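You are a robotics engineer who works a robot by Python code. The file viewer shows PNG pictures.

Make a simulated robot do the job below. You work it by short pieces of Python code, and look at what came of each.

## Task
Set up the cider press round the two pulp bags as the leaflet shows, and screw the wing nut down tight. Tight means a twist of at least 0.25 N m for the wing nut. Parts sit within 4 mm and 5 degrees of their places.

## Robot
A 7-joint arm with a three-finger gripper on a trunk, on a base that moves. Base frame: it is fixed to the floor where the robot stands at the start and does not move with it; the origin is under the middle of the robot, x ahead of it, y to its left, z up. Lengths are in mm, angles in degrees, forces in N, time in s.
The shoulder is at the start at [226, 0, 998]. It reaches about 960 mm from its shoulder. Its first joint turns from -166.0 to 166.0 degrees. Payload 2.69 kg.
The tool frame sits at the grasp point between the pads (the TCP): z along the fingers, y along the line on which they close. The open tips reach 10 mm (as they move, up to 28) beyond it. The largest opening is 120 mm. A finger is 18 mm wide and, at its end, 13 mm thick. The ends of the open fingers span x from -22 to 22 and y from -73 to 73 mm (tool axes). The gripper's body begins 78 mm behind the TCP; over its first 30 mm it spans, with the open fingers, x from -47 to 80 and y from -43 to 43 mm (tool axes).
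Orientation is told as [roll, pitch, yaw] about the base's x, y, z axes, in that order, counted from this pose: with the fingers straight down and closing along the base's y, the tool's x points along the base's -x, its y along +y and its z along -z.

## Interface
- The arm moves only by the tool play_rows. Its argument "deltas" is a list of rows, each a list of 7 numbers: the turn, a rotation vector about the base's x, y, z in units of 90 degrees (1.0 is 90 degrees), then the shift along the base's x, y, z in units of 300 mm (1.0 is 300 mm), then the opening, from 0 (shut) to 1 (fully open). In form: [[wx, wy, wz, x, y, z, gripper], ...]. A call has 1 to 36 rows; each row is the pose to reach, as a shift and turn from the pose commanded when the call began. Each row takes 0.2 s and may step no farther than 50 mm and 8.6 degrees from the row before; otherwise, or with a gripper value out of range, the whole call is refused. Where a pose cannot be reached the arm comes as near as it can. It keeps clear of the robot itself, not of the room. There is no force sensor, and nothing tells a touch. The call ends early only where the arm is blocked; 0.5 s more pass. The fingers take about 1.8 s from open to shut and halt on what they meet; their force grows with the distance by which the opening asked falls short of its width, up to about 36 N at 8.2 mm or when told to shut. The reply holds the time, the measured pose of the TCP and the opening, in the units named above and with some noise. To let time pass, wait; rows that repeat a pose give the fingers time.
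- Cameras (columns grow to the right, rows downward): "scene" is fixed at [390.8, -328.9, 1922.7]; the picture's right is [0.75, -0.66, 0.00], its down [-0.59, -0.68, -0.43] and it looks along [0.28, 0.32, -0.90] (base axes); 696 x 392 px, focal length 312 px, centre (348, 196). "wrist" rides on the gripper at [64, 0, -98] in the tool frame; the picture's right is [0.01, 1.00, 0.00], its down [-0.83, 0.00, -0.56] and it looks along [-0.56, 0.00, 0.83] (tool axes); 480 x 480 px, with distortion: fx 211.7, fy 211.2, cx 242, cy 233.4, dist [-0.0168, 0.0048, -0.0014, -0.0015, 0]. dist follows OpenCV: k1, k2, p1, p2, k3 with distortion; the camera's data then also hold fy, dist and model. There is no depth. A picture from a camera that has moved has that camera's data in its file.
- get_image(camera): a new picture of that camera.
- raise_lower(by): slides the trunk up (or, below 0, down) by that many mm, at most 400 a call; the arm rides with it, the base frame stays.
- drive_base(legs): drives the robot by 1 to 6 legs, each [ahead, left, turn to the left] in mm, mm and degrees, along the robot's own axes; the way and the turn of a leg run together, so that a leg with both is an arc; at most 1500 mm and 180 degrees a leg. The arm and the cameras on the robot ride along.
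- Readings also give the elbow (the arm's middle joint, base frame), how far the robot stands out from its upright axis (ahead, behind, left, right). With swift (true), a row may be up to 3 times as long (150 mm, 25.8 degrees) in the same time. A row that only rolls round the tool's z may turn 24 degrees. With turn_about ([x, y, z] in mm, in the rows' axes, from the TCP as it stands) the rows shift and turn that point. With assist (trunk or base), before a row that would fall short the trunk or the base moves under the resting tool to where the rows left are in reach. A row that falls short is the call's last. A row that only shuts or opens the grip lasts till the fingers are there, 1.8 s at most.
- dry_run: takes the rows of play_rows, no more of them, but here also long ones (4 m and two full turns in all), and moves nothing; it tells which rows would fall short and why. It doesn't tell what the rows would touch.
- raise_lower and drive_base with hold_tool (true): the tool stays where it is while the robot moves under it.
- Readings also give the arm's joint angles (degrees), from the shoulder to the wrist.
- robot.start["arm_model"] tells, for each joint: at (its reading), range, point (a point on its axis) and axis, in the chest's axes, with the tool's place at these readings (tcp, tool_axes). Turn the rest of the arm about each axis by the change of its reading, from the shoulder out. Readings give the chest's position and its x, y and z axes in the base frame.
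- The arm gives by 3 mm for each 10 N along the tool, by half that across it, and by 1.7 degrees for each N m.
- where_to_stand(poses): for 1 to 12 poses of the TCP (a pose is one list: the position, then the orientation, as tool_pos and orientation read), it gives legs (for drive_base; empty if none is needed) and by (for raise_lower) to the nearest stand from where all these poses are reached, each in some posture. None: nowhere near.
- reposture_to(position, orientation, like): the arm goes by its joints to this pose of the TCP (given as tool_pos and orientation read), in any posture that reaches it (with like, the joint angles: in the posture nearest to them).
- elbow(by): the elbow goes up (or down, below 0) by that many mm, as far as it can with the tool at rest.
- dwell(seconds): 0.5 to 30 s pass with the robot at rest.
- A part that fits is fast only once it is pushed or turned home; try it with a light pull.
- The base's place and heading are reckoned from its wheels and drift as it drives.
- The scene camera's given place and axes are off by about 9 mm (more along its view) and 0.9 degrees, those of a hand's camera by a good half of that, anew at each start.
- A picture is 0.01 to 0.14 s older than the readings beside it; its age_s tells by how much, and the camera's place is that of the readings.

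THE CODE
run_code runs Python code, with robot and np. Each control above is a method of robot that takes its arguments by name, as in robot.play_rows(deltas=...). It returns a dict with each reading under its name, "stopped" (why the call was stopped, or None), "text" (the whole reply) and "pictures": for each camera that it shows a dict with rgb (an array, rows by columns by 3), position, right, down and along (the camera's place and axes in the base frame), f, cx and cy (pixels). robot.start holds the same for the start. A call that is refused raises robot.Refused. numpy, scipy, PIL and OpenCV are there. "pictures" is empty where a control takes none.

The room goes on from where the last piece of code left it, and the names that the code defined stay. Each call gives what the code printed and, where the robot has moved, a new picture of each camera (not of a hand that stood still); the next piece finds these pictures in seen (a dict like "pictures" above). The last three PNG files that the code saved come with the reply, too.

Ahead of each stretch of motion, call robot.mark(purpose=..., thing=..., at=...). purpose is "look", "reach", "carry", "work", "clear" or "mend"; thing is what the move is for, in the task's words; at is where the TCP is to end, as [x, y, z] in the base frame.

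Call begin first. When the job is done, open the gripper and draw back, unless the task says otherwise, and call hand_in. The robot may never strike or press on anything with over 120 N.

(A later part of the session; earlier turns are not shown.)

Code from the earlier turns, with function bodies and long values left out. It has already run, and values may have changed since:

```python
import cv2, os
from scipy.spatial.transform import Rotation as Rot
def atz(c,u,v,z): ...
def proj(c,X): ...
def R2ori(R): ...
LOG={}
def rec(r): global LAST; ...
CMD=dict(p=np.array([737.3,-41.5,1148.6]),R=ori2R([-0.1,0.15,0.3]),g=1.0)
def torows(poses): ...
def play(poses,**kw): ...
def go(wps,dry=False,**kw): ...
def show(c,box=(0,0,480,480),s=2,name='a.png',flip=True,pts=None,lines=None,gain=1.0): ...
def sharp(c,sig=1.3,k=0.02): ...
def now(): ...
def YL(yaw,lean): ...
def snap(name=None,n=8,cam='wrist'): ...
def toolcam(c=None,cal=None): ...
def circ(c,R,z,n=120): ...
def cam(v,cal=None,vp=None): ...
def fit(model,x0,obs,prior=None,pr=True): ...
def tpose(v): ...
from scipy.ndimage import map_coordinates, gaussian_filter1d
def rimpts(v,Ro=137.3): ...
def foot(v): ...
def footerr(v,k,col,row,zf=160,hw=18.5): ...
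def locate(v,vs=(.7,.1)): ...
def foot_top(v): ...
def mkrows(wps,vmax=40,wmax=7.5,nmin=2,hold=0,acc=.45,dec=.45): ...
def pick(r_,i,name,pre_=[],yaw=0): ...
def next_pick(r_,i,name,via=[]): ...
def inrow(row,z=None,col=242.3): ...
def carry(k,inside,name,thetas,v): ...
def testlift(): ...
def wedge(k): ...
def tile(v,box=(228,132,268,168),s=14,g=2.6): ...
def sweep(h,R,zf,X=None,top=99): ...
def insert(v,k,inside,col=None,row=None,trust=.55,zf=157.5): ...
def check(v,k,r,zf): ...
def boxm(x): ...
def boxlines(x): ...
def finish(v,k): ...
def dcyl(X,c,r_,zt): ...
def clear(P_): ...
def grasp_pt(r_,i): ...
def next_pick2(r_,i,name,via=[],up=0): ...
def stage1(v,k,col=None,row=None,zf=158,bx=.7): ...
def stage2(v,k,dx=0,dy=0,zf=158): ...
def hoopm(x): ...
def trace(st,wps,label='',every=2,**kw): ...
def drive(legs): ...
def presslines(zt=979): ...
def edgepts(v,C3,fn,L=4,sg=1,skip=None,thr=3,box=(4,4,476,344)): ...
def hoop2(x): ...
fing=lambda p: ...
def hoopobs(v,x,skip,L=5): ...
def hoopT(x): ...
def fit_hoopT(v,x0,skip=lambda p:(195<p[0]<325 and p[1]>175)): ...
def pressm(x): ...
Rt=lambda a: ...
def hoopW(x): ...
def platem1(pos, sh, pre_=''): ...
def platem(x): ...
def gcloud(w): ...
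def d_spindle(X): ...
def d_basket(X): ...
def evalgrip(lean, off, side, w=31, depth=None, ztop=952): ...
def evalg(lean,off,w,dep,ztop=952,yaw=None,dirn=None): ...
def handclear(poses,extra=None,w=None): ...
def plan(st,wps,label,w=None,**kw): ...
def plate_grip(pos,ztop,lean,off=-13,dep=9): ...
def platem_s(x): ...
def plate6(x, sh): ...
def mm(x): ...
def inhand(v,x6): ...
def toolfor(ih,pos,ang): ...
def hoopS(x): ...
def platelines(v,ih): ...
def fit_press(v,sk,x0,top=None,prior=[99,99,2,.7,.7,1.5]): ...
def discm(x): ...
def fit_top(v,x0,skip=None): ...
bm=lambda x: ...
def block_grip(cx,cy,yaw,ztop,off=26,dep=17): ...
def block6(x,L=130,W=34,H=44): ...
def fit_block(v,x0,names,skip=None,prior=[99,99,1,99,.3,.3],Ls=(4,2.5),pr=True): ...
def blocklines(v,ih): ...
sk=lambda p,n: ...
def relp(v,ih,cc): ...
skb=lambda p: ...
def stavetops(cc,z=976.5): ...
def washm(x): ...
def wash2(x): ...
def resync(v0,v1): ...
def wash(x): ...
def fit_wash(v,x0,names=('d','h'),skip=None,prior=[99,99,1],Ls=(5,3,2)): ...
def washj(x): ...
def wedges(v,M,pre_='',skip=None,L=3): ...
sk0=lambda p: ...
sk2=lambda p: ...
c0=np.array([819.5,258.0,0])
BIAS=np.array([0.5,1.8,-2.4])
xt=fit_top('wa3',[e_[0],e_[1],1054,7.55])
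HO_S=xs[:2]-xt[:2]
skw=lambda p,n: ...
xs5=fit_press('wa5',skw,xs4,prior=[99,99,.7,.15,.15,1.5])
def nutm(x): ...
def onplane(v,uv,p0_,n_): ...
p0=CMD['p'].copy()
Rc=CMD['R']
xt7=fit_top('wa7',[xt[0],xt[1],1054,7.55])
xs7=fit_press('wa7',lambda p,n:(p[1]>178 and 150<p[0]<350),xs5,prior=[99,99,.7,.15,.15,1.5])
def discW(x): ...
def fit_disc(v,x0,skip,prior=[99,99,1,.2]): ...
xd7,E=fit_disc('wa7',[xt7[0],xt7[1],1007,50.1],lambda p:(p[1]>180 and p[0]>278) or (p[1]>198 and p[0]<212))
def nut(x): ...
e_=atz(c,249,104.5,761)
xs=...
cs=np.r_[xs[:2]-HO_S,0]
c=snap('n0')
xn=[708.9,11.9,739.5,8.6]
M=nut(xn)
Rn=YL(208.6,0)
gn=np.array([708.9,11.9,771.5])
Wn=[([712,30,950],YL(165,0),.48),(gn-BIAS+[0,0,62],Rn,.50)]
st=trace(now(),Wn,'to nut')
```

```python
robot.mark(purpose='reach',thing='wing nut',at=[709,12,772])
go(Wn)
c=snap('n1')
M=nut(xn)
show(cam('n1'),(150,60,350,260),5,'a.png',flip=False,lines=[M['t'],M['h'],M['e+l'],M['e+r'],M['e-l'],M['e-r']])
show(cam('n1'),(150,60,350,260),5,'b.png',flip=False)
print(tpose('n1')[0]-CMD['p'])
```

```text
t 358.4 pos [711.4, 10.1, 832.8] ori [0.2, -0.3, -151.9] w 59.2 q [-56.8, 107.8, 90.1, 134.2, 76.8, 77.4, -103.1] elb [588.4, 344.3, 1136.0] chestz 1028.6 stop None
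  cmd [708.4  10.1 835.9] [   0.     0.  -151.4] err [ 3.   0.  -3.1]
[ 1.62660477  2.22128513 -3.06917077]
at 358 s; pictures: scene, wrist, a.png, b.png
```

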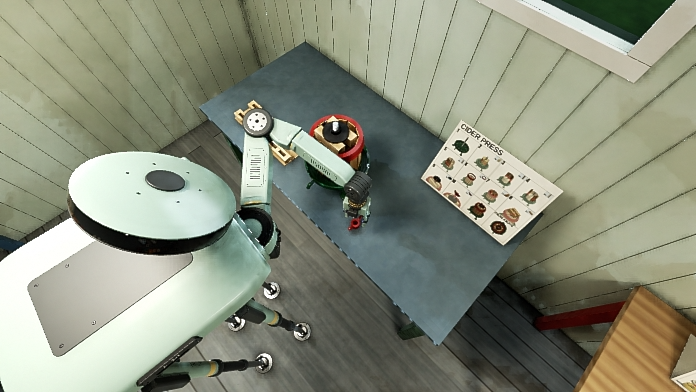

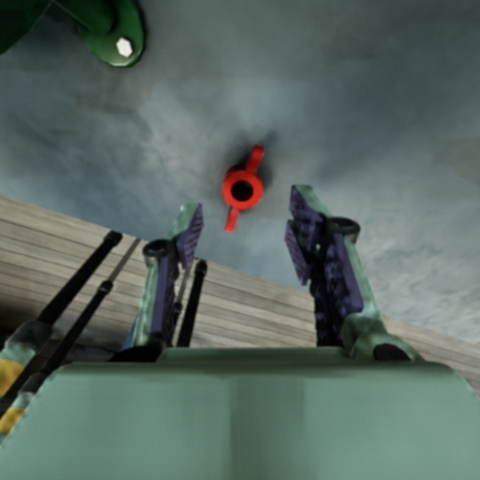

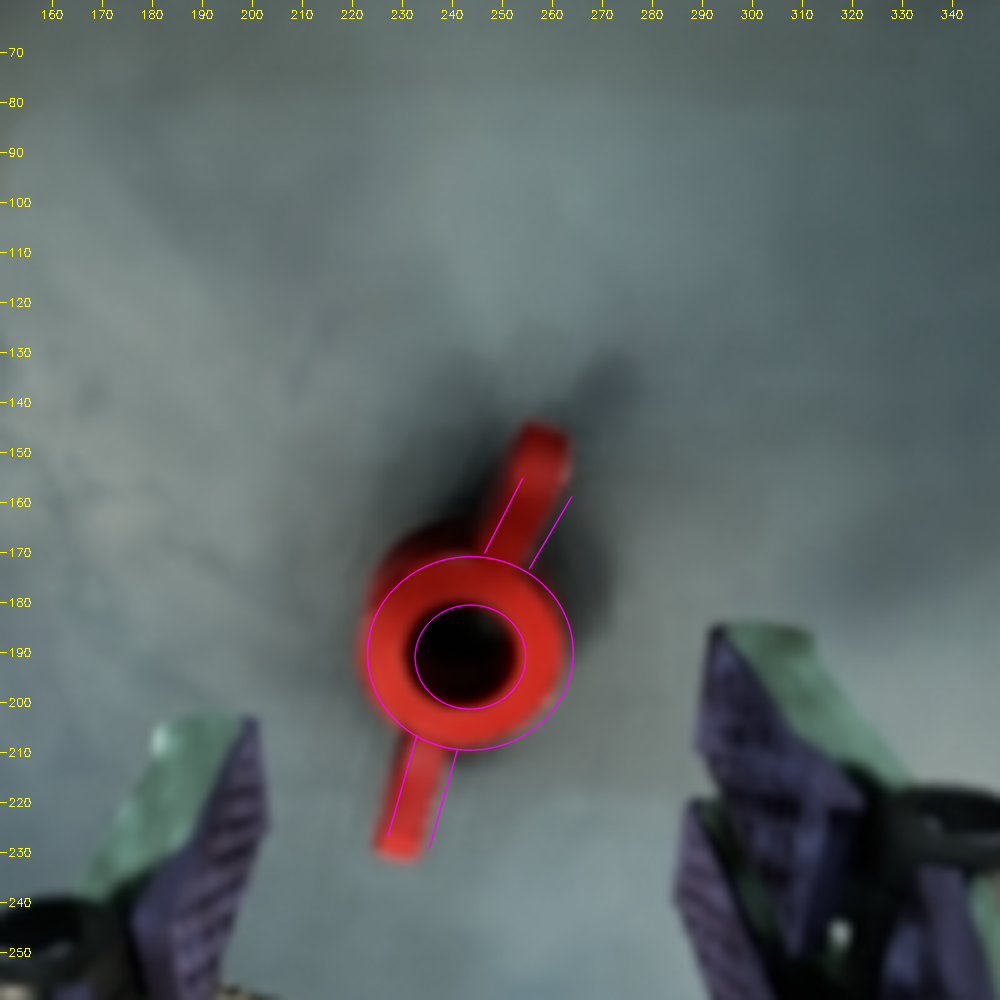

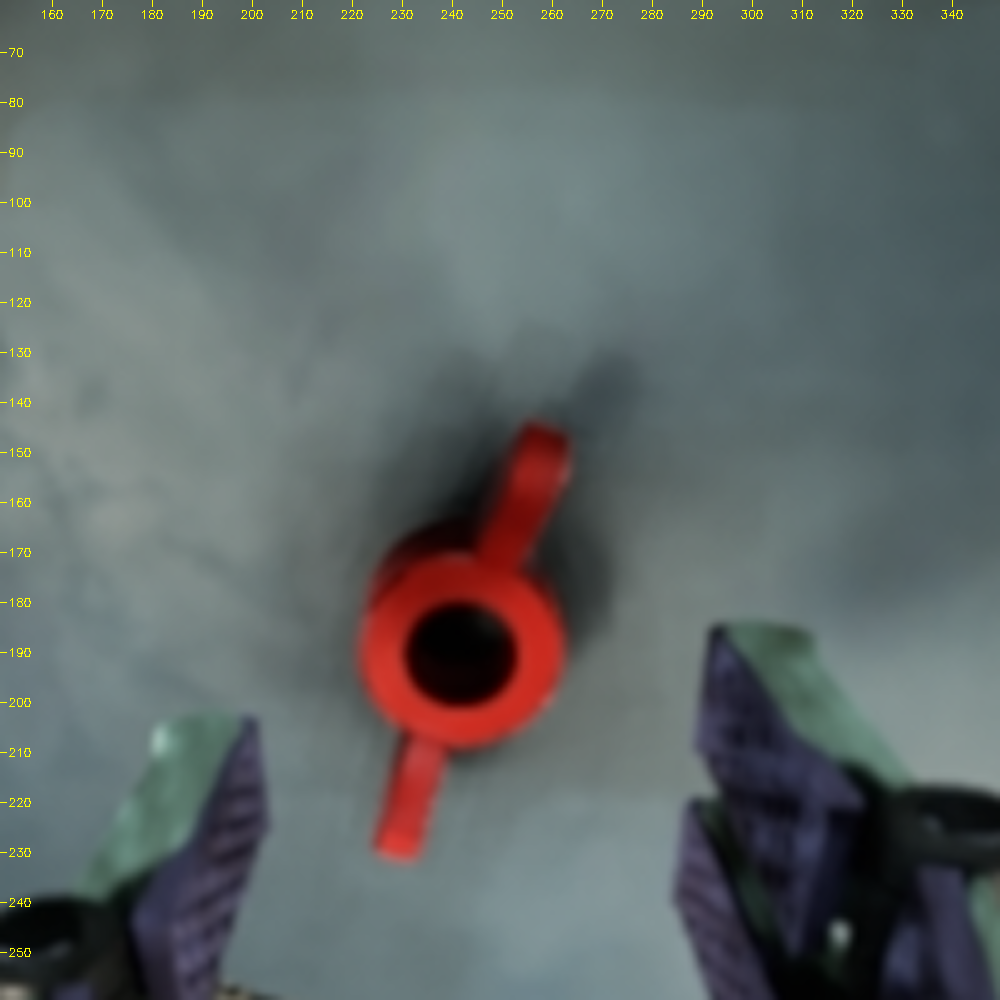

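```python
def nutR(x): return nutm([x[0],x[1],x[2],22,x[4],x[5],x[3],33.7,32.2,8])
def fit_nut(v,x0,prior=[99,99,1.0,20,.15,.3],pr=True):
    x=np.array(x0,float)
    for L in (4,2.5,2):
        M=nutR(x);O=[]
        fn=lambda V:(V[:,0]-1.0*V[:,1])
        O.append((v,'h',edgepts(v,M['h'],lambda V:V[:,0],L,0,None,6)))
        c=cam(v);pc=proj(c,np.array([[x[0],x[1],x[2]+22]]))[0];pw=[proj(c,M['w'+k][None])[0] for k in '+-']
        def sk(p):
            d=(p-pc)/np.linalg.norm(p-pc)
            return any(d@((w-pc)/np.linalg.norm(w-pc))>.9 for w in pw) or d[1]<-.2
        O.append((v,'t',edgepts(v,M['t'],fn,L,0,sk,6)))
        for k in('e+l','e+r','e-l','e-r'):
            E=edgepts(v,M[k][1:],fn,L,0,None,6)
            if len(E) and k[1]=='-' or len(E) and k=='e+r' or len(E) and k=='e+l': O.append((v,k,E))
        O=[o for o in O if len(o[2])]
        x=fit(nutR,x,O,prior=prior,pr=pr and L==2)
    return x,O
x,O=fit_nut('n1',[708.9,13.4,739.5,8.6,18,9.9])
M=nutR(x)
show(cam('n1'),(190,130,300,240),9,'a.png',flip=False,lines=[M['t'],M['h'],M['b'],M['e+l'],M['e+r'],M['e-l'],M['e-r']])
p,R=tpose('n1');print('tool',p.round(1),R2ori(R).round(2),'nut in tool',(R.T@(np.r_[x[:2],x[2]]-p)).round(1))
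```

```text
fit [708.48  13.55 739.32   8.56  17.7    9.76] sd [0.3 0.2 0.8 0.2 0.1 0.1] rms 0.13 max 0.5
tool [710.   12.3 832.8] [   0.16   -0.28 -151.94] nut in tool [-0.3 -2.1 93.5]
at 358 s; pictures: a.png
```

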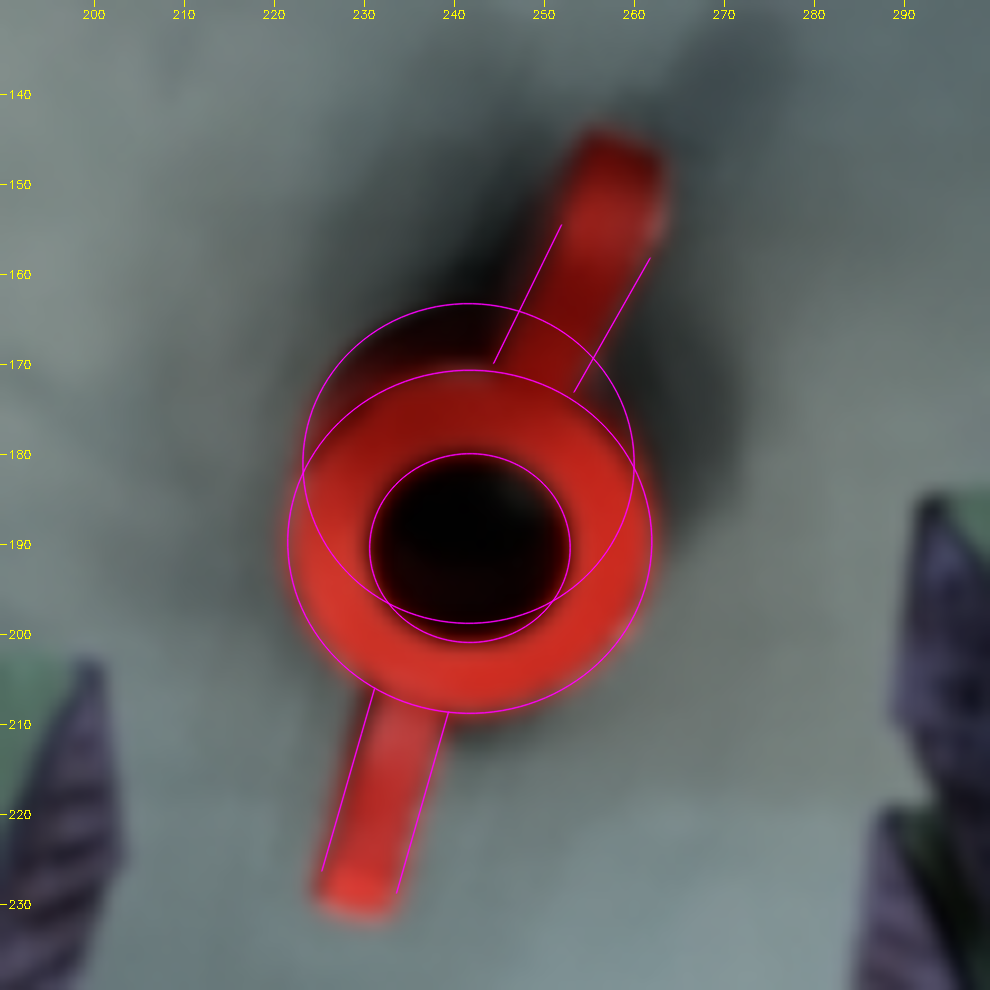

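```python
xn=list(x[:4])
gn=np.array([x[0],x[1],771.3]);Bn=np.array([1.2,2.1,-2.8])
ps=mkrows([(gn-Bn,Rn,.46)],vmax=25,dec=.3)
ps+=[(gn-Bn,Rn,0.0)]
play(ps)
c=snap('n2')
M=nutR(x)
show(cam('n2'),(150,120,350,320),5,'a.png',flip=False,lines=[M['t'],M['h'],M['e+l'],M['e+r'],M['e-l'],M['e-r']])
print(tpose('n2')[0]-CMD['p'])
```

```text
t 361.0 pos [709.4, 12.2, 771.2] ori [0.3, -0.3, -152.0] w 34.9 q [-54.9, 103.9, 99.1, 135.0, 86.1, 73.5, -105.5] elb [602.4, 343.4, 1103.4] chestz 1024.2 stop None
  cmd [707.3  11.5 774.1] [   0.     0.  -151.4] err [ 2.1  0.7 -2.9]
[ 1.01791535  1.16308428 -2.17333966]
at 361 s; pictures: scene, wrist, a.png
```

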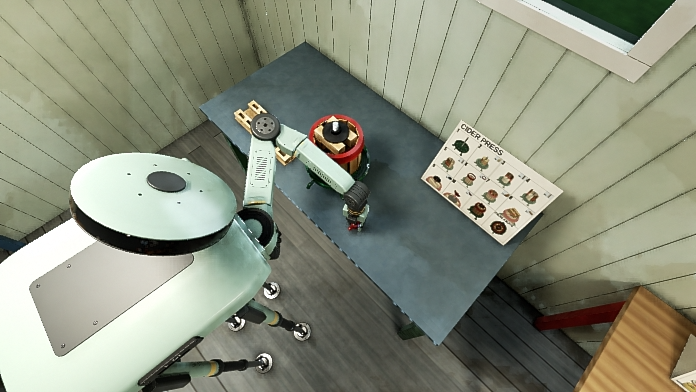

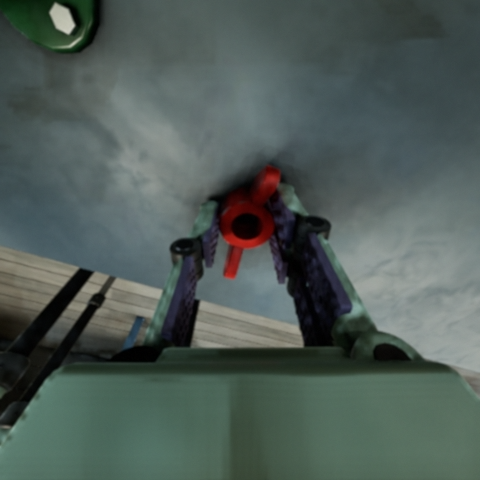

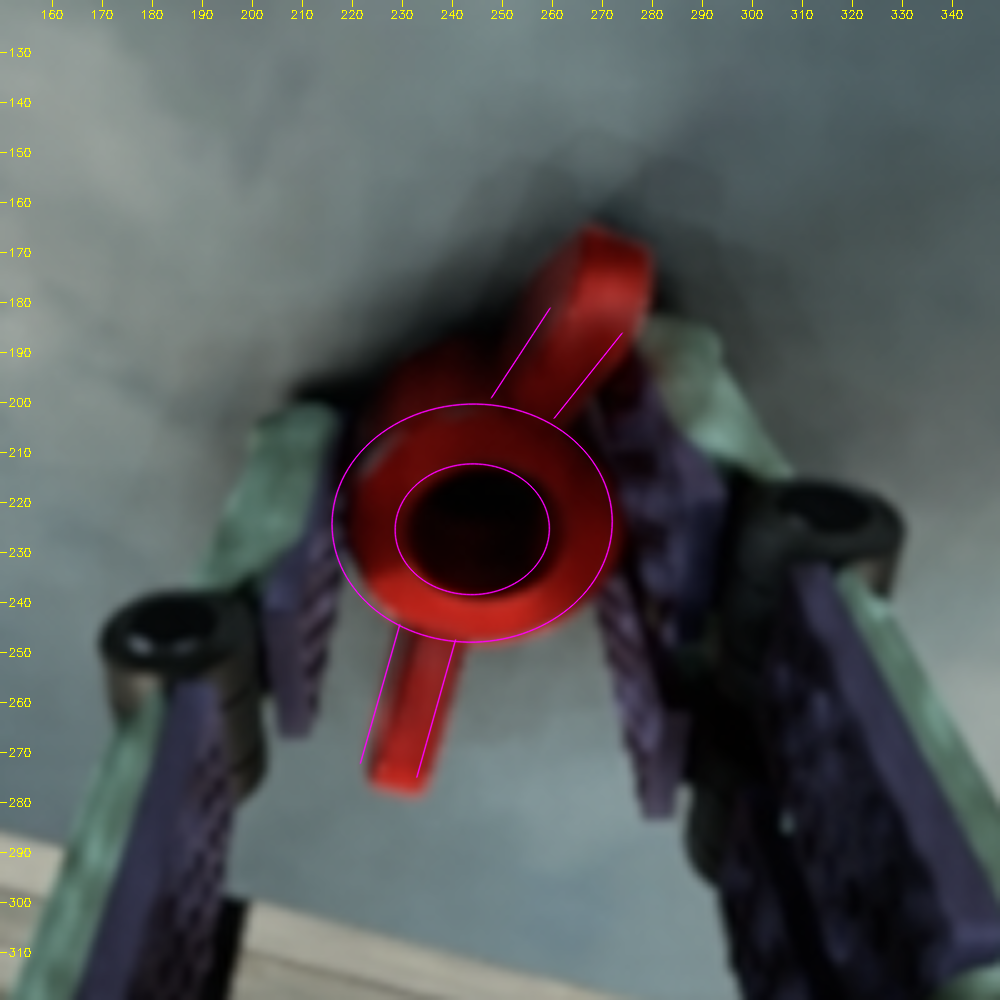

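```python
x2,O=fit_nut('n2',[709.2,12.3,739.3,8.56,17.7,9.76],prior=[99,99,.7,20,.05,.05])
p,R=tpose('n2');print('tool',p.round(1),R2ori(R).round(2),'nut bottom in tool',(R.T@(np.r_[x2[:2],x2[2]]-p)).round(2))
M=nutR(x2)
show(cam('n2'),(190,150,310,290),7,'a.png',flip=False,lines=[M['t'],M['h'],M['b'],M['e+l'],M['e+r'],M['e-l'],M['e-r']],gain=1.6)
cs=np.array([821.4,261.2,0]);c0=cs.copy() if len(c0)==3 else cs[:2].copy()
Wc=[(gn-Bn+[0,0,80],),(np.array([735,90,1030.]),YL(255,0)),(cs-BIAS+[-25,-55,1100],YL(308,0)),(cs-BIAS+[0,0,1097],YL(323,0))]
st=trace(now(),Wc,'carry')
plan(now(),Wc,'carry',w=35)
go(Wc,dry=True)
```

```text
fit [708.72  11.86 739.31   8.9   17.19   9.92] sd [0.2 0.1 0.4 0.2 0.  0. ] rms 0.26 max 1.0
tool [708.3  12.6 771.9] [   0.29   -0.45 -152.07] nut bottom in tool [ 0.27  0.7  32.62]
carry 19 rows
  [707.  11. 788.] [   0.    0. -151.] [ -57.  105.   97.  135.   84.   75. -106.] elb [ 595.  343. 1116.] clr 81 short 0.0
  [707.  12. 860.] [   0.    0. -150.] [ -59.  110.   85.  134.   72.   80. -104.] elb [ 576.  345. 1149.] clr 122 short 0.0
  [712.  26. 927.] [   0.    0. -135.] [ -64.  114.   76.  130.   62.   84. -113.] elb [ 547.  348. 1181.] clr 135 short 0.0
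  [723.  57. 987.] [   0.    0. -120.] [ -68.  116.   69.  124.   57.   92. -121.] elb [ 522.  356. 1192.] clr 154 short 0.0
  [ 735.   89. 1029.] [   0.    0. -105.] [ -71.  116.   65.  118.   55.   98. -129.] elb [ 507.  362. 1195.] clr 173 short 0.0
  [ 748.  117. 1059.] [  0.   0. -90.] [ -72.  116.   63.  111.   55.  102. -139.] elb [ 501.  363. 1197.] clr 174 short 0.0
  [ 765.  147. 1084.] [  0.   0. -76.] [ -72.  117.   63.  105.   56.  106. -148.] elb [ 500.  362. 1199.] clr 174 short 0.0
  [ 784.  181. 1100.] [  0.   0. -61.] [ -73.  118.   65.   98.   57.  108. -156.] elb [ 498.  360. 1205.] clr 171 short 0.0
  [ 806.  225. 1102.] [  0.   0. -46.] [ -73.  118.   68.   91.   60.  109. -163.] elb [ 497.  360. 1206.] clr 162 short 0.0
  [ 821.  259. 1099.] [  0.   0. -37.] [ -73.  119.   72.   86.   61.  108. -165.] elb [ 498.  359. 1206.] clr 157 short 0.0
carry 19 rows q [ -73.  119.   72.   86.   61.  108. -165.] elb [ 498.  359. 1206.] minclear 81 minelbz 1116 short 0.0 margin [91.  5. 50. 12. 80.  6.  7.]
    hand: spindle, basket, lowest z [ 16.   51.  758.2]
19 rows
every row is in reach
at 361 s; pictures: scene, wrist, a.png
```

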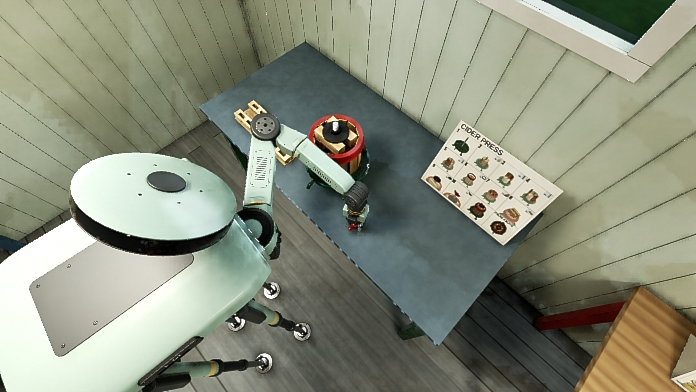

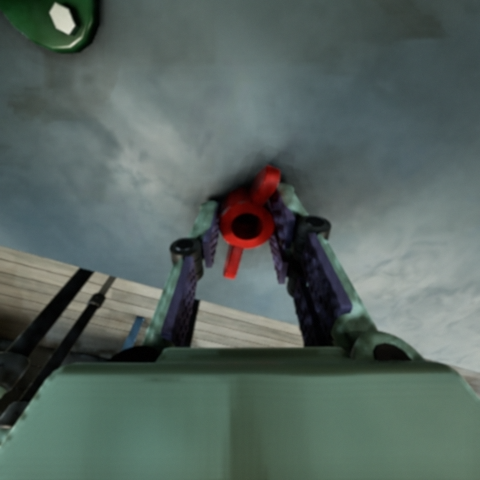

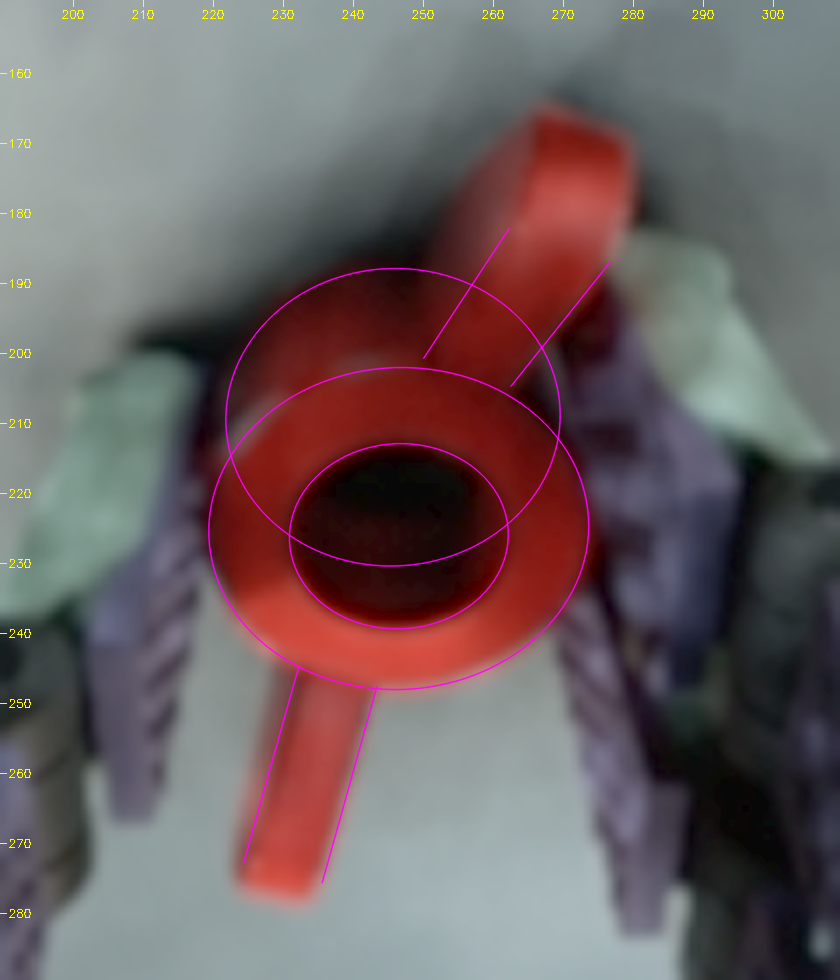

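```python
robot.mark(purpose='carry',thing='wing nut',at=[821,261,1086])
go([(CMD['p']+[0,0,22],)],vmax=14)
c=snap('n3')
def nutT(x):
    # nut in tool frame: x = [tx,ty,tz (bottom centre), wing angle from tool x, tilt about tool x, tilt about tool y, Rb, Rh]
    M=nutm([0,0,0,22,x[6],x[7],0,33.7,32.2,8])
    Rr=Rot.from_euler('xy',[x[4],x[5]],degrees=True).as_matrix()@Rot.from_euler('z',x[3],degrees=True).as_matrix()@np.diag([1,-1,-1])
    return {k:np.atleast_2d(v)@Rr.T+x[:3] for k,v in M.items()}
a=LOG['n2']['rgb'].astype(float);b=LOG['n3']['rgb'].astype(float)
red=lambda im:(im[...,0]-im[...,1]).clip(0)/(im.sum(2)+30)
A=red(a)[150:300,200:300].astype(np.float32);B=red(b)[150:300,200:300].astype(np.float32)
print(cv2.phaseCorrelate(A,B))
show(cam('n3'),(190,150,310,290),7,'a.png',flip=False,gain=1.6)
```

```text
t 362.2 pos [708.4, 11.3, 793.2] ori [0.3, -0.3, -151.9] w 34.9 q [-55.8, 105.4, 95.7, 135.2, 82.6, 74.8, -104.8] elb [599.0, 346.1, 1117.8] chestz 1024.1 stop None
  cmd [707.3  11.5 796.1] [   0.     0.  -151.4] err [ 1.1 -0.2 -2.9]
((0.04040682139734031, 0.05281199752691634), 0.6355668769836426)
at 362 s; pictures: scene, wrist, a.png
```

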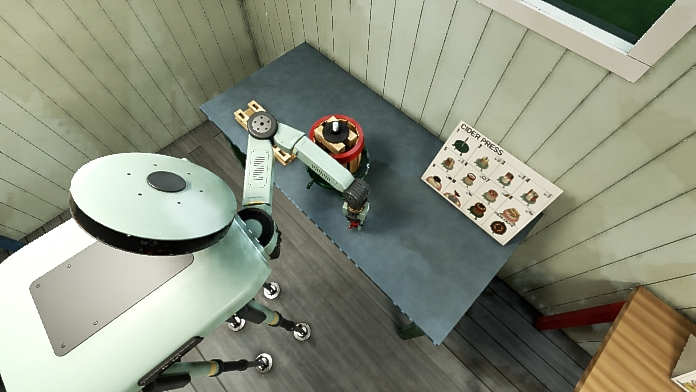

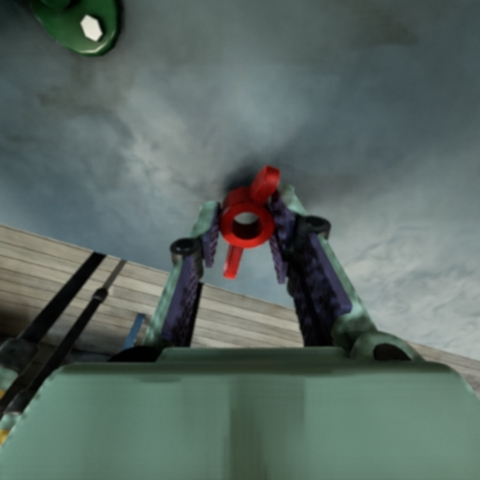

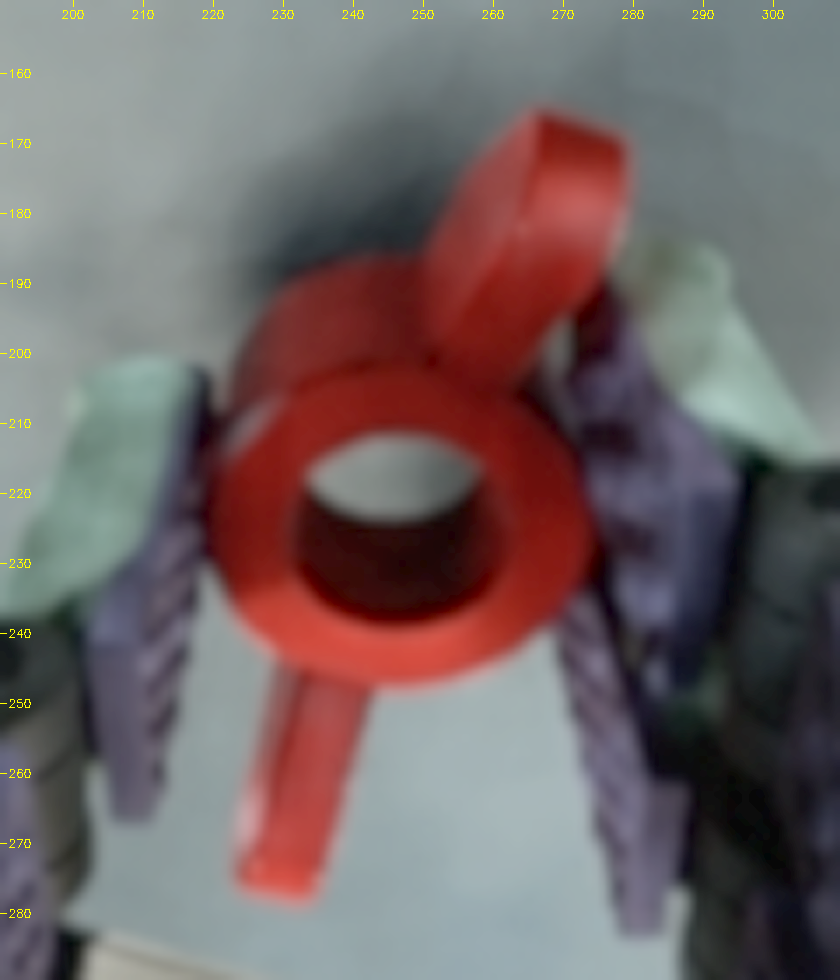

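```python
Wc=[(gn-Bn+[0,0,90],),(np.array([735,90,1030.]),YL(255,0)),(cs-BIAS+[-25,-55,1101],YL(308,0)),(cs-BIAS+[0,0,1097],YL(323,0))]
go(Wc,vmax=36,wmax=7.0,acc=.35,dec=.3)
c=snap('n4')
p,R=tpose('n4');print(p.round(1),R2ori(R).round(2),(p-CMD['p']).round(1))
show(cam('n4'),(100,40,400,340),3,'a.png',flip=False,gain=1.3)
show(cam('n4'),(190,150,310,290),7,'b.png',flip=False,gain=1.6)
```

```text
t 366.8 pos [824.1, 258.2, 1095.7] ori [0.2, -0.4, -37.5] w 34.9 q [-72.4, 118.9, 72.2, 86.7, 60.9, 106.6, -165.0] elb [493.3, 361.2, 1209.0] chestz 1027.1 stop None
  cmd [ 820.9  259.4 1099.4] [  0.   0. -37.] err [ 3.2 -1.2 -3.7]
[ 822.1  259.7 1096.5] [  0.2   -0.35 -37.45] [ 1.2  0.3 -2.9]
at 367 s; pictures: scene, wrist, a.png, b.png
```

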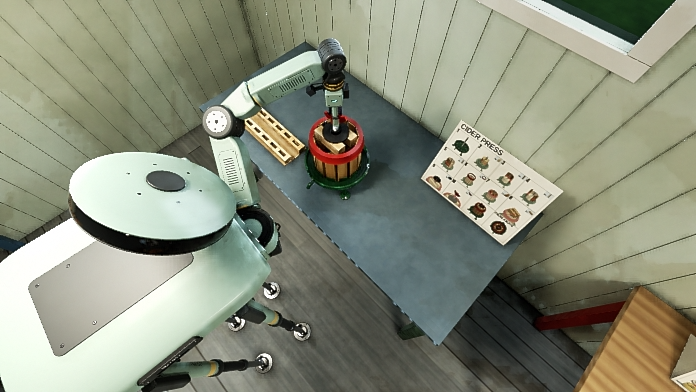

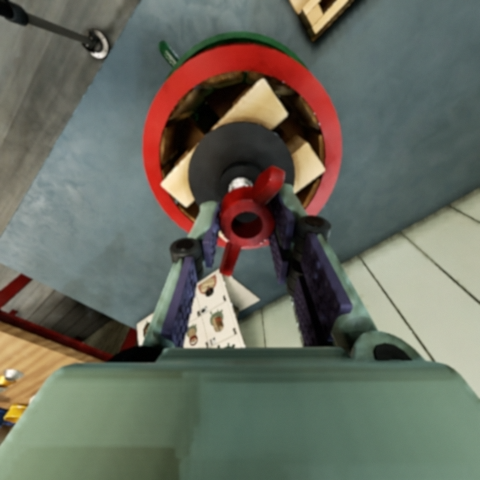

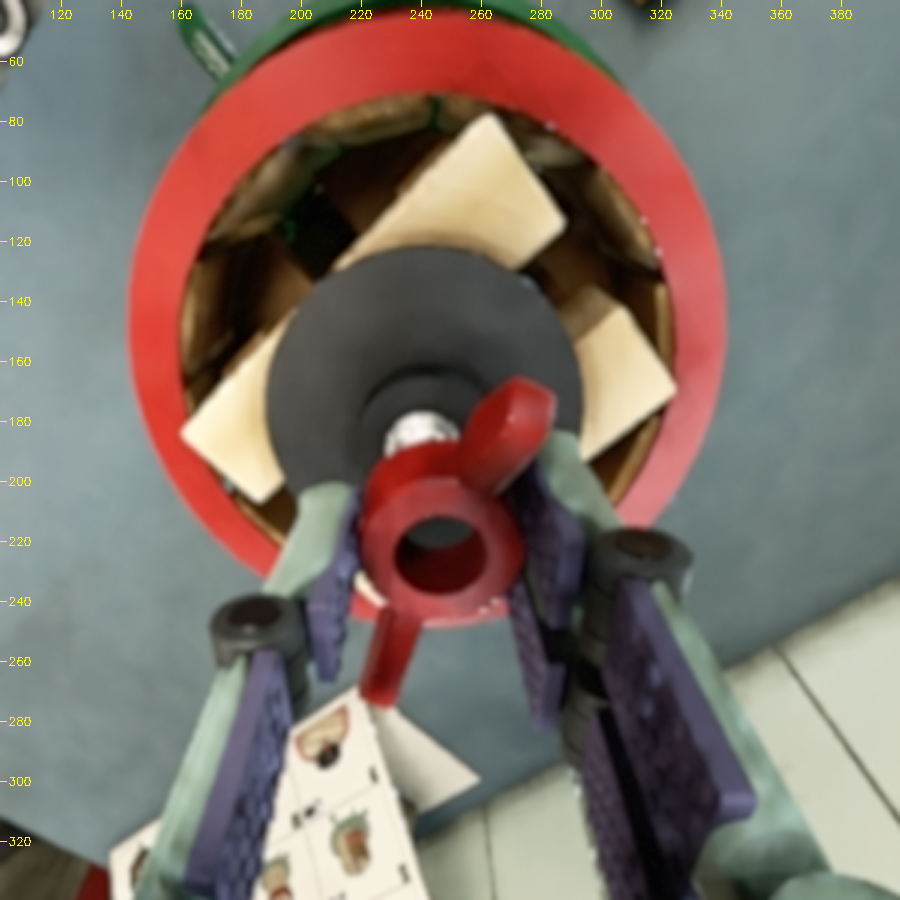

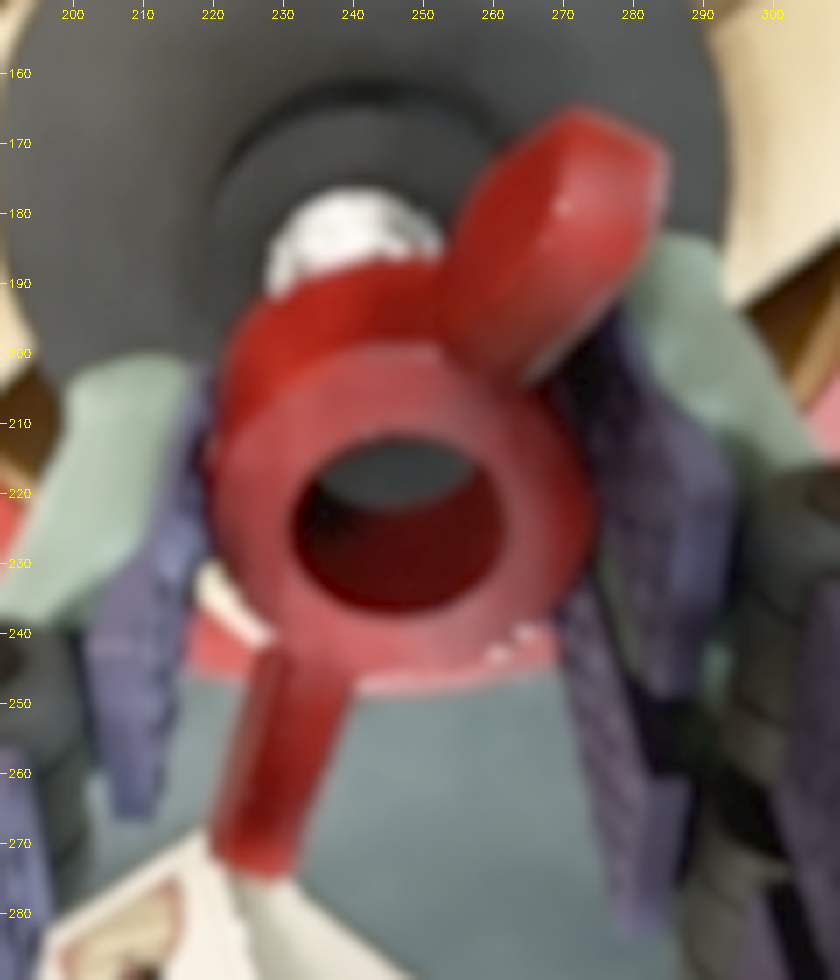

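```python
def tcam(v):
    d=toolcam(v);return d
def arc(R,z,a0,a1,n=25):
    a=np.radians(np.linspace(a0,a1,n));return np.c_[R*np.cos(a),R*np.sin(a),np.full(n,z)]
def nutT(x):
    # tool frame. x=[tx,ty,tz of body centre, wing angle (about tool z), tilt about tool x, tilt about tool y, Rb, Rh, H]
    Rb,Rh,H=x[6:9]
    Rt=Rot.from_euler('xy',[x[4],x[5]],degrees=True).as_matrix();Rw=Rt@Rot.from_euler('z',x[3],degrees=True).as_matrix()
    M={}
    for k,v in dict(h=arc(Rh,-H/2,0,360,60),hb=arc(Rh,H/2,125,235),bn=arc(Rb,H/2,-65,5),tf=arc(Rb,-H/2,120,185),tl=arc(Rb,-H/2,-140,-20)).items(): M[k]=v@Rt.T+x[:3]
    for k,s in(('+',1),('-',-1)):
        for j,t_ in(('l',1),('r',-1)):
            M['e'+k+j]=np.linspace([s*20,t_*4,-H/2+1-11.2*(2/15.7)],[s*33,t_*4,-H/2+1-11.2*(15/15.7)],8)@Rw.T+x[:3]
        M['tip'+k]=np.linspace([s*WT[0],-3,-WT[1]],[s*WT[0],3,-WT[1]],5)@Rw.T+x[:3]
    return M
WT=[36,21]
x0=np.array([.3,.7,21.6,19,0,0,17.7,9.85,22])
for v,nm in(('n3','a.png'),('n4','b.png')):
    M=nutT(x0)
    show(tcam(v),(205,155,295,290),8,nm,flip=False,lines=list(M.values()),gain=1.5)
```

```text
at 367 s; pictures: a.png, b.png
```

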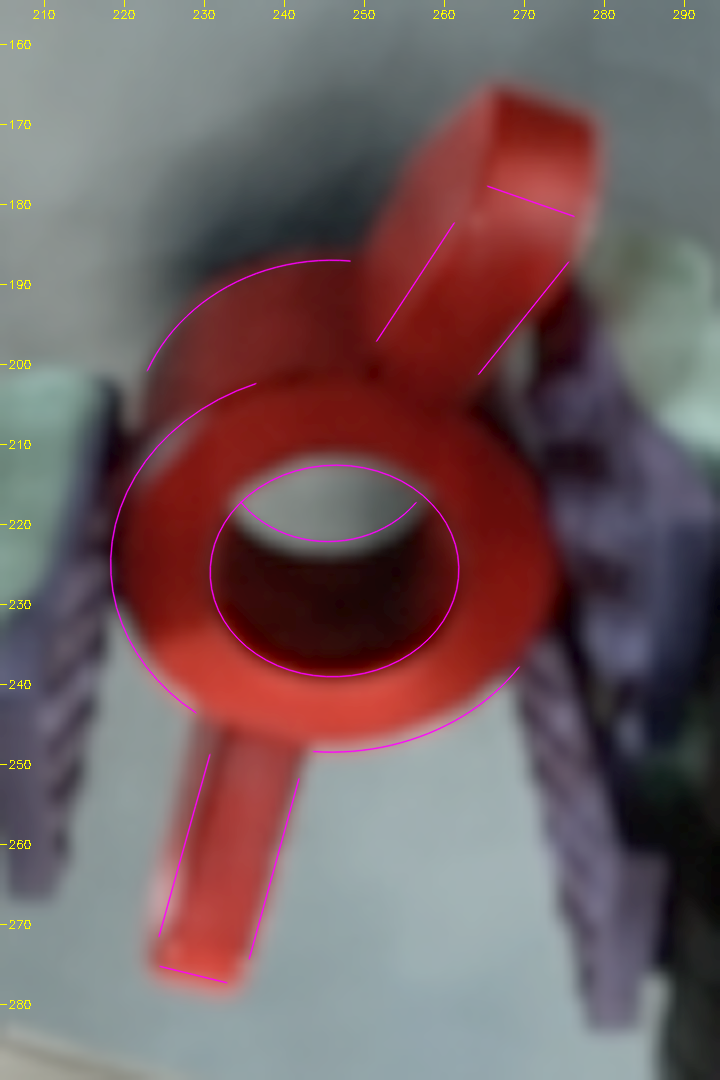

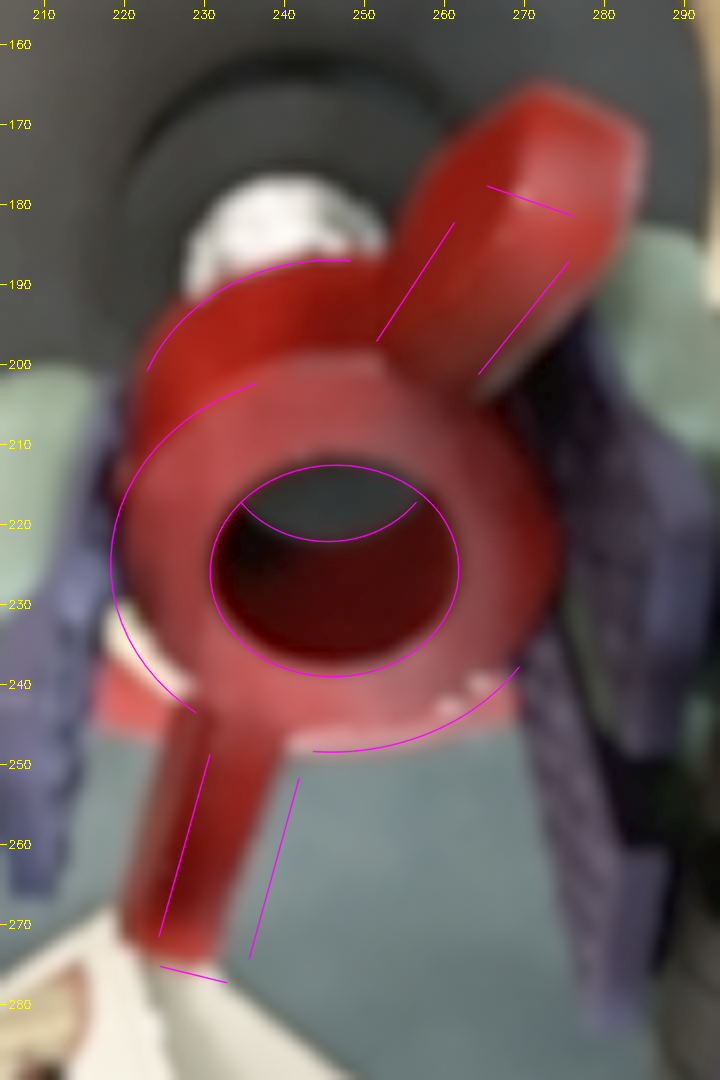

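```python
def edgeL(c,C3,fn,L=2.5,thr=.004):
    im=(c['rgb'].astype(np.float32)/255)**2.2;P2=proj(c,C3);T=np.gradient(P2,axis=0);t=np.arange(-L-1.5,L+1.51,.1);out=[]
    for p,tt in zip(P2,T):
        n=np.array([tt[1],-tt[0]]);n/=np.linalg.norm(n);q=p+t[:,None]*n
        V=np.stack([map_coordinates(im[...,k],[q[:,1],q[:,0]],order=3,mode='nearest') for k in range(3)],1)
        d=V[-8:].mean(0)-V[:8].mean(0)
        if np.linalg.norm(d)<thr: continue
        s=V@d/np.linalg.norm(d);g=np.gradient(s);g[:15]=0;g[-15:]=0;i=g.argmax()
        if i<=15 or i>=len(t)-16: continue
        out.append(p+n*t[i])
    return np.array(out)
from scipy.ndimage import map_coordinates
def nutT2(x):
    M=nutT(x);Rt=Rot.from_euler('xy',[x[4],x[5]],degrees=True).as_matrix();Rw=Rt@Rot.from_euler('z',x[3],degrees=True).as_matrix()
    M['tip-']=np.linspace([-x[9],-2.5,-21],[-x[9],2.5,-21],6)@Rw.T+x[:3]
    M['tip+']=np.linspace([x[10],-2.5,-12],[x[10],2.5,-12],6)@Rw.T+x[:3]
    for k,t_ in(('l',1),('r',-1)): M['w+'+k]=np.linspace([34,t_*4,-19.],[38.5,t_*4,-14],5)@Rw.T+x[:3]
    return M
def fitT(v,x0,prior,keys=('h','hb','bn','e-l','e-r','tip-','tip+','w+l')):
    c=tcam(v);x=np.array(x0,float)
    for L in(2.5,1.5,1.2):
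        M=nutT2(x);O=[(c,k,edgeL(c,M[k],None,L)) for k in keys];O=[o for o in O if len(o[2])]
        x=fit(nutT2,x,O,prior=prior,pr=L==1.2)
    return x,O
x3,O3=fitT('n3',[.3,.7,21.6,19,0,0,17.9,9.85,22,37.5,39.5],[9,9,.3,9,.2,.2,1,1,1,3,3])
x4=x3.copy();x4[3]+=4.5;x4[0]+=.4;x4[5]-=1.5
x4,O4=fitT('n4',x4,[9,9,.3,9,1,9,.01,.01,.01,.01,.01])
for v,nm,xx,O in(('n3','a.png',x3,O3),('n4','b.png',x4,O4)):
    M=nutT2(xx)
    show(tcam(v),(205,155,295,290),8,nm,flip=False,lines=[M[o[1]] for o in O],gain=1.5)
sk=lambda p,n=None:(195<p[0]<305 and p[1]>160) or p[1]>195
xh=fit_press('n4',sk,[822.3,262.7,980,102,84.4,1054],prior=[99,99,.7,.15,.15,1.5])
xd,E=fit_disc('n4',[821.7,262,1007.5,50.1],lambda p:p[1]>182 or (p[0]>255 and p[1]>160 and p[0]<286))
Mh=hoopS(xh)
show(cam('n4'),(130,30,360,260),4,'c.png',flip=False,lines=[Mh['o'],Mh['i'],discW(xd)['d'],circ(np.r_[xd[:2],0],20,1027),circ(np.r_[xd[:2]-[.3,.8],0],10,1027)])
```

```text
fit [ 0.41  0.81 20.83 19.66  0.71  0.02 18.17 10.14 21.92 36.88 40.38] sd [0.2 0.1 0.3 0.2 0.2 0.2 0.1 0.1 0.2 0.3 0.2] rms 0.26 max 1.2
fit [ 0.9   0.73 21.89 24.06  0.73  0.24 18.17 10.16 21.92 36.88 40.37] sd [0.1 0.1 0.2 0.2 0.3 0.2 0.  0.  0.  0.  0. ] rms 0.33 max 1.0
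fit [ 819.96  260.08  978.78  101.64   84.59 1054.  ] sd [0.1 0.1 0.3 0.1 0.1 1.5] rms 0.6 max 2.3
[69, 69]
fit [ 819.21  259.24 1005.73   49.87] sd [0.2 0.2 0.7 0.2] rms 0.58 max 1.9
at 367 s; pictures: a.png, b.png, c.png
```

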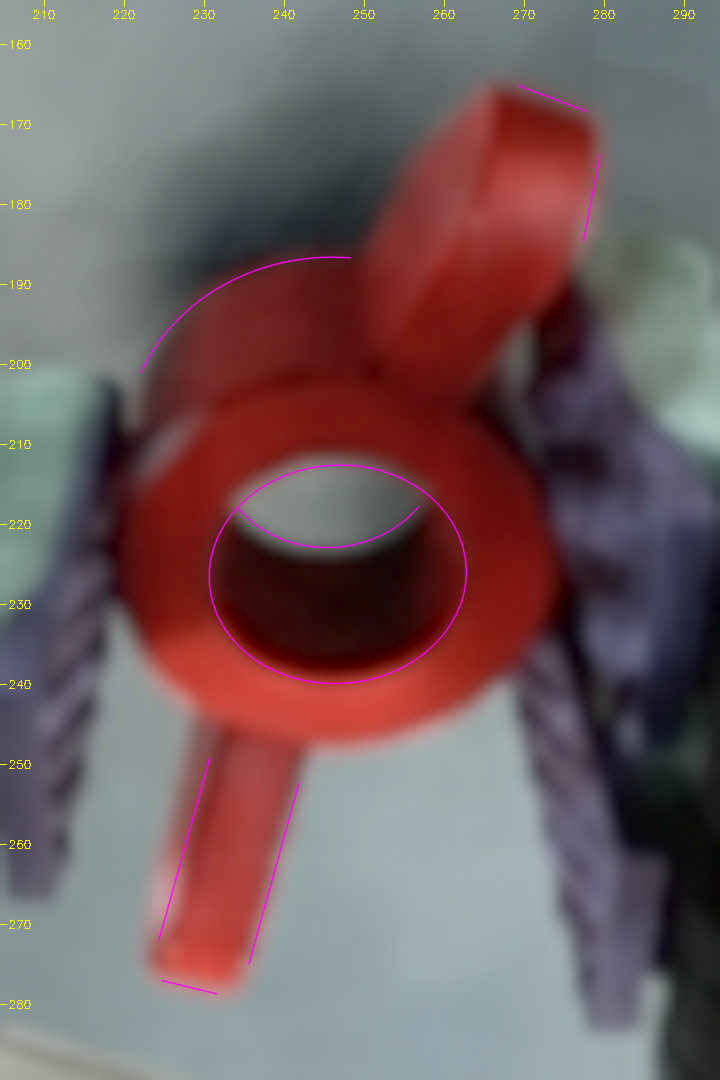

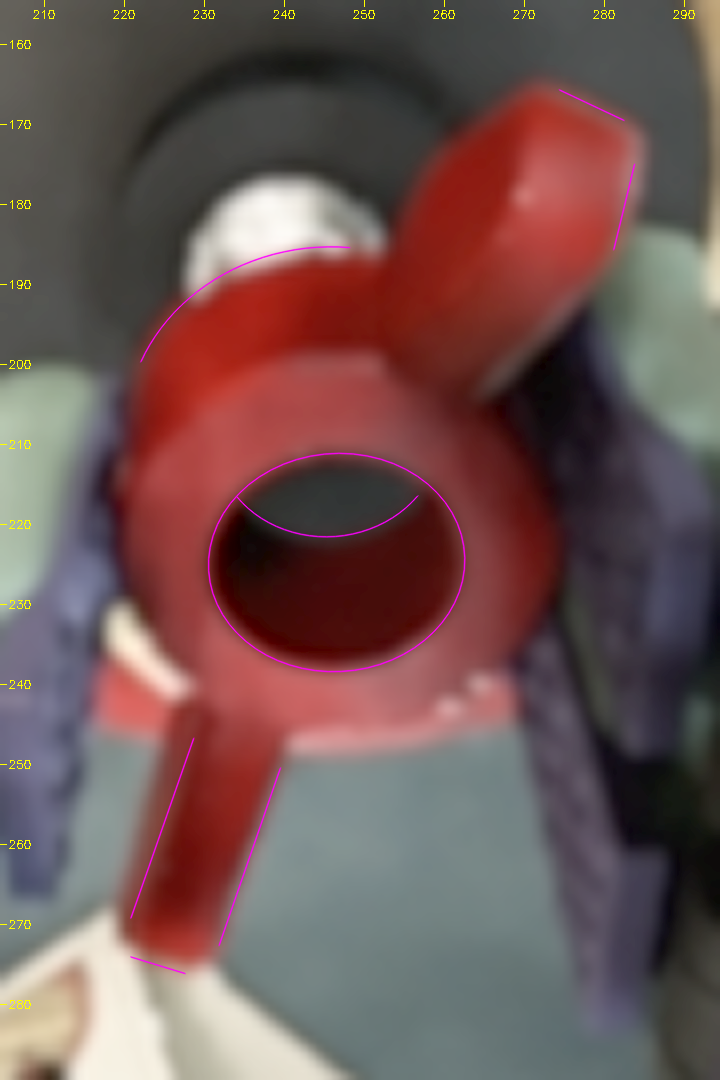

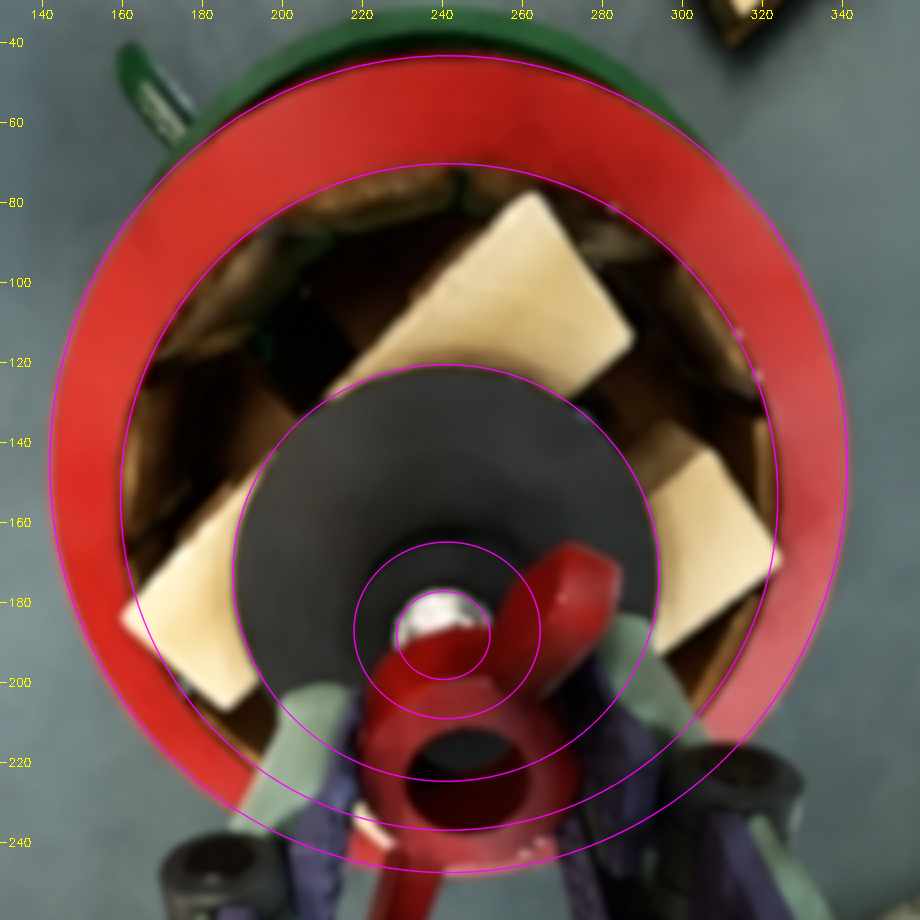

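```python
p,R=tpose('n4')
nb=p+R@np.array([x4[0],x4[1]-.1,33.5]);sp=np.array([819.0,258.5,1052.6])
print('nut bottom',nb.round(2),'spindle top',sp,'delta',(sp-nb).round(2))
def turnrows(p0,y0,y1,z1,g,step=22,acc=.4,dec=.4,p1=None):
    L=abs(y1-y0)/step;n=2
    while True:
        i=np.arange(n);w=np.minimum(1,np.minimum((i+.8)*acc,(n-i-.2)*dec))
        if w.sum()>=L: break
        n+=1
    s=np.cumsum(w)/w.sum();p1=np.r_[p0[:2],z1] if p1 is None else np.r_[p1[:2],z1]
    return [(p0+(p1-p0)*k,YL(y0+(y1-y0)*k,0),g) for k in s]
ps=turnrows(CMD['p'],323,-8,CMD['p'][2]-4,0)
print(len(ps));print(robot.dry_run(deltas=torows(ps))['text'])
ps=turnrows(CMD['p'],323,-20,CMD['p'][2]-4,0)
print(len(ps));print(robot.dry_run(deltas=torows(ps))['text'])
print(robot.start['arm_model'][-1] if isinstance(robot.start['arm_model'],list) else robot.start['arm_model'])
```

```text
nut bottom [ 822.01  260.72 1063.  ] spindle top [ 819.   258.5 1052.6] delta [ -3.01  -2.22 -10.4 ]
17
every row is in reach
18
every row is in reach
{'at': [-24.73, 121.63, 46.84, 104.97, 43.33, 115.16, 75.87], 'range': [[-164.0, 164.0], [-66.0, 124.0], [-147.0, 147.0], [2.0, 147.0], [-164.0, 164.0], [-115.0, 115.0], [-172.0, 172.0]], 'point': [[100.0, 0.0, 100.0], [100.0, 0.0, 0.0], [183.5, 38.5, 56.6], [377.7, 99.6, 209.3], [378.6, 3.3, 281.7], [324.8, -211.4, 386.3], [324.7, -211.6, 316.3]], 'axis': [[0.0, 0.0, -1.0], [0.4184, -0.9083, 0.0], [0.7734, 0.3562, 0.5244], [0.6336, -0.4612, -0.6212], [-0.2197, -0.8771, 0.4271], [0.9699, -0.2434, -0.0009], [-0.0014, -0.0019, -1.0]], 'slides': [False, False, False, False, False, False, False], 'tcp': [324.4, -211.9, 150.9], 'tool_axes': [[-1.0, -0.0008, 0.0014], [-0.0008, 1.0, -0.0019], [-0.0014, -0.0019, -1.0]]}
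at 367 s; pictures: scene, wrist
```

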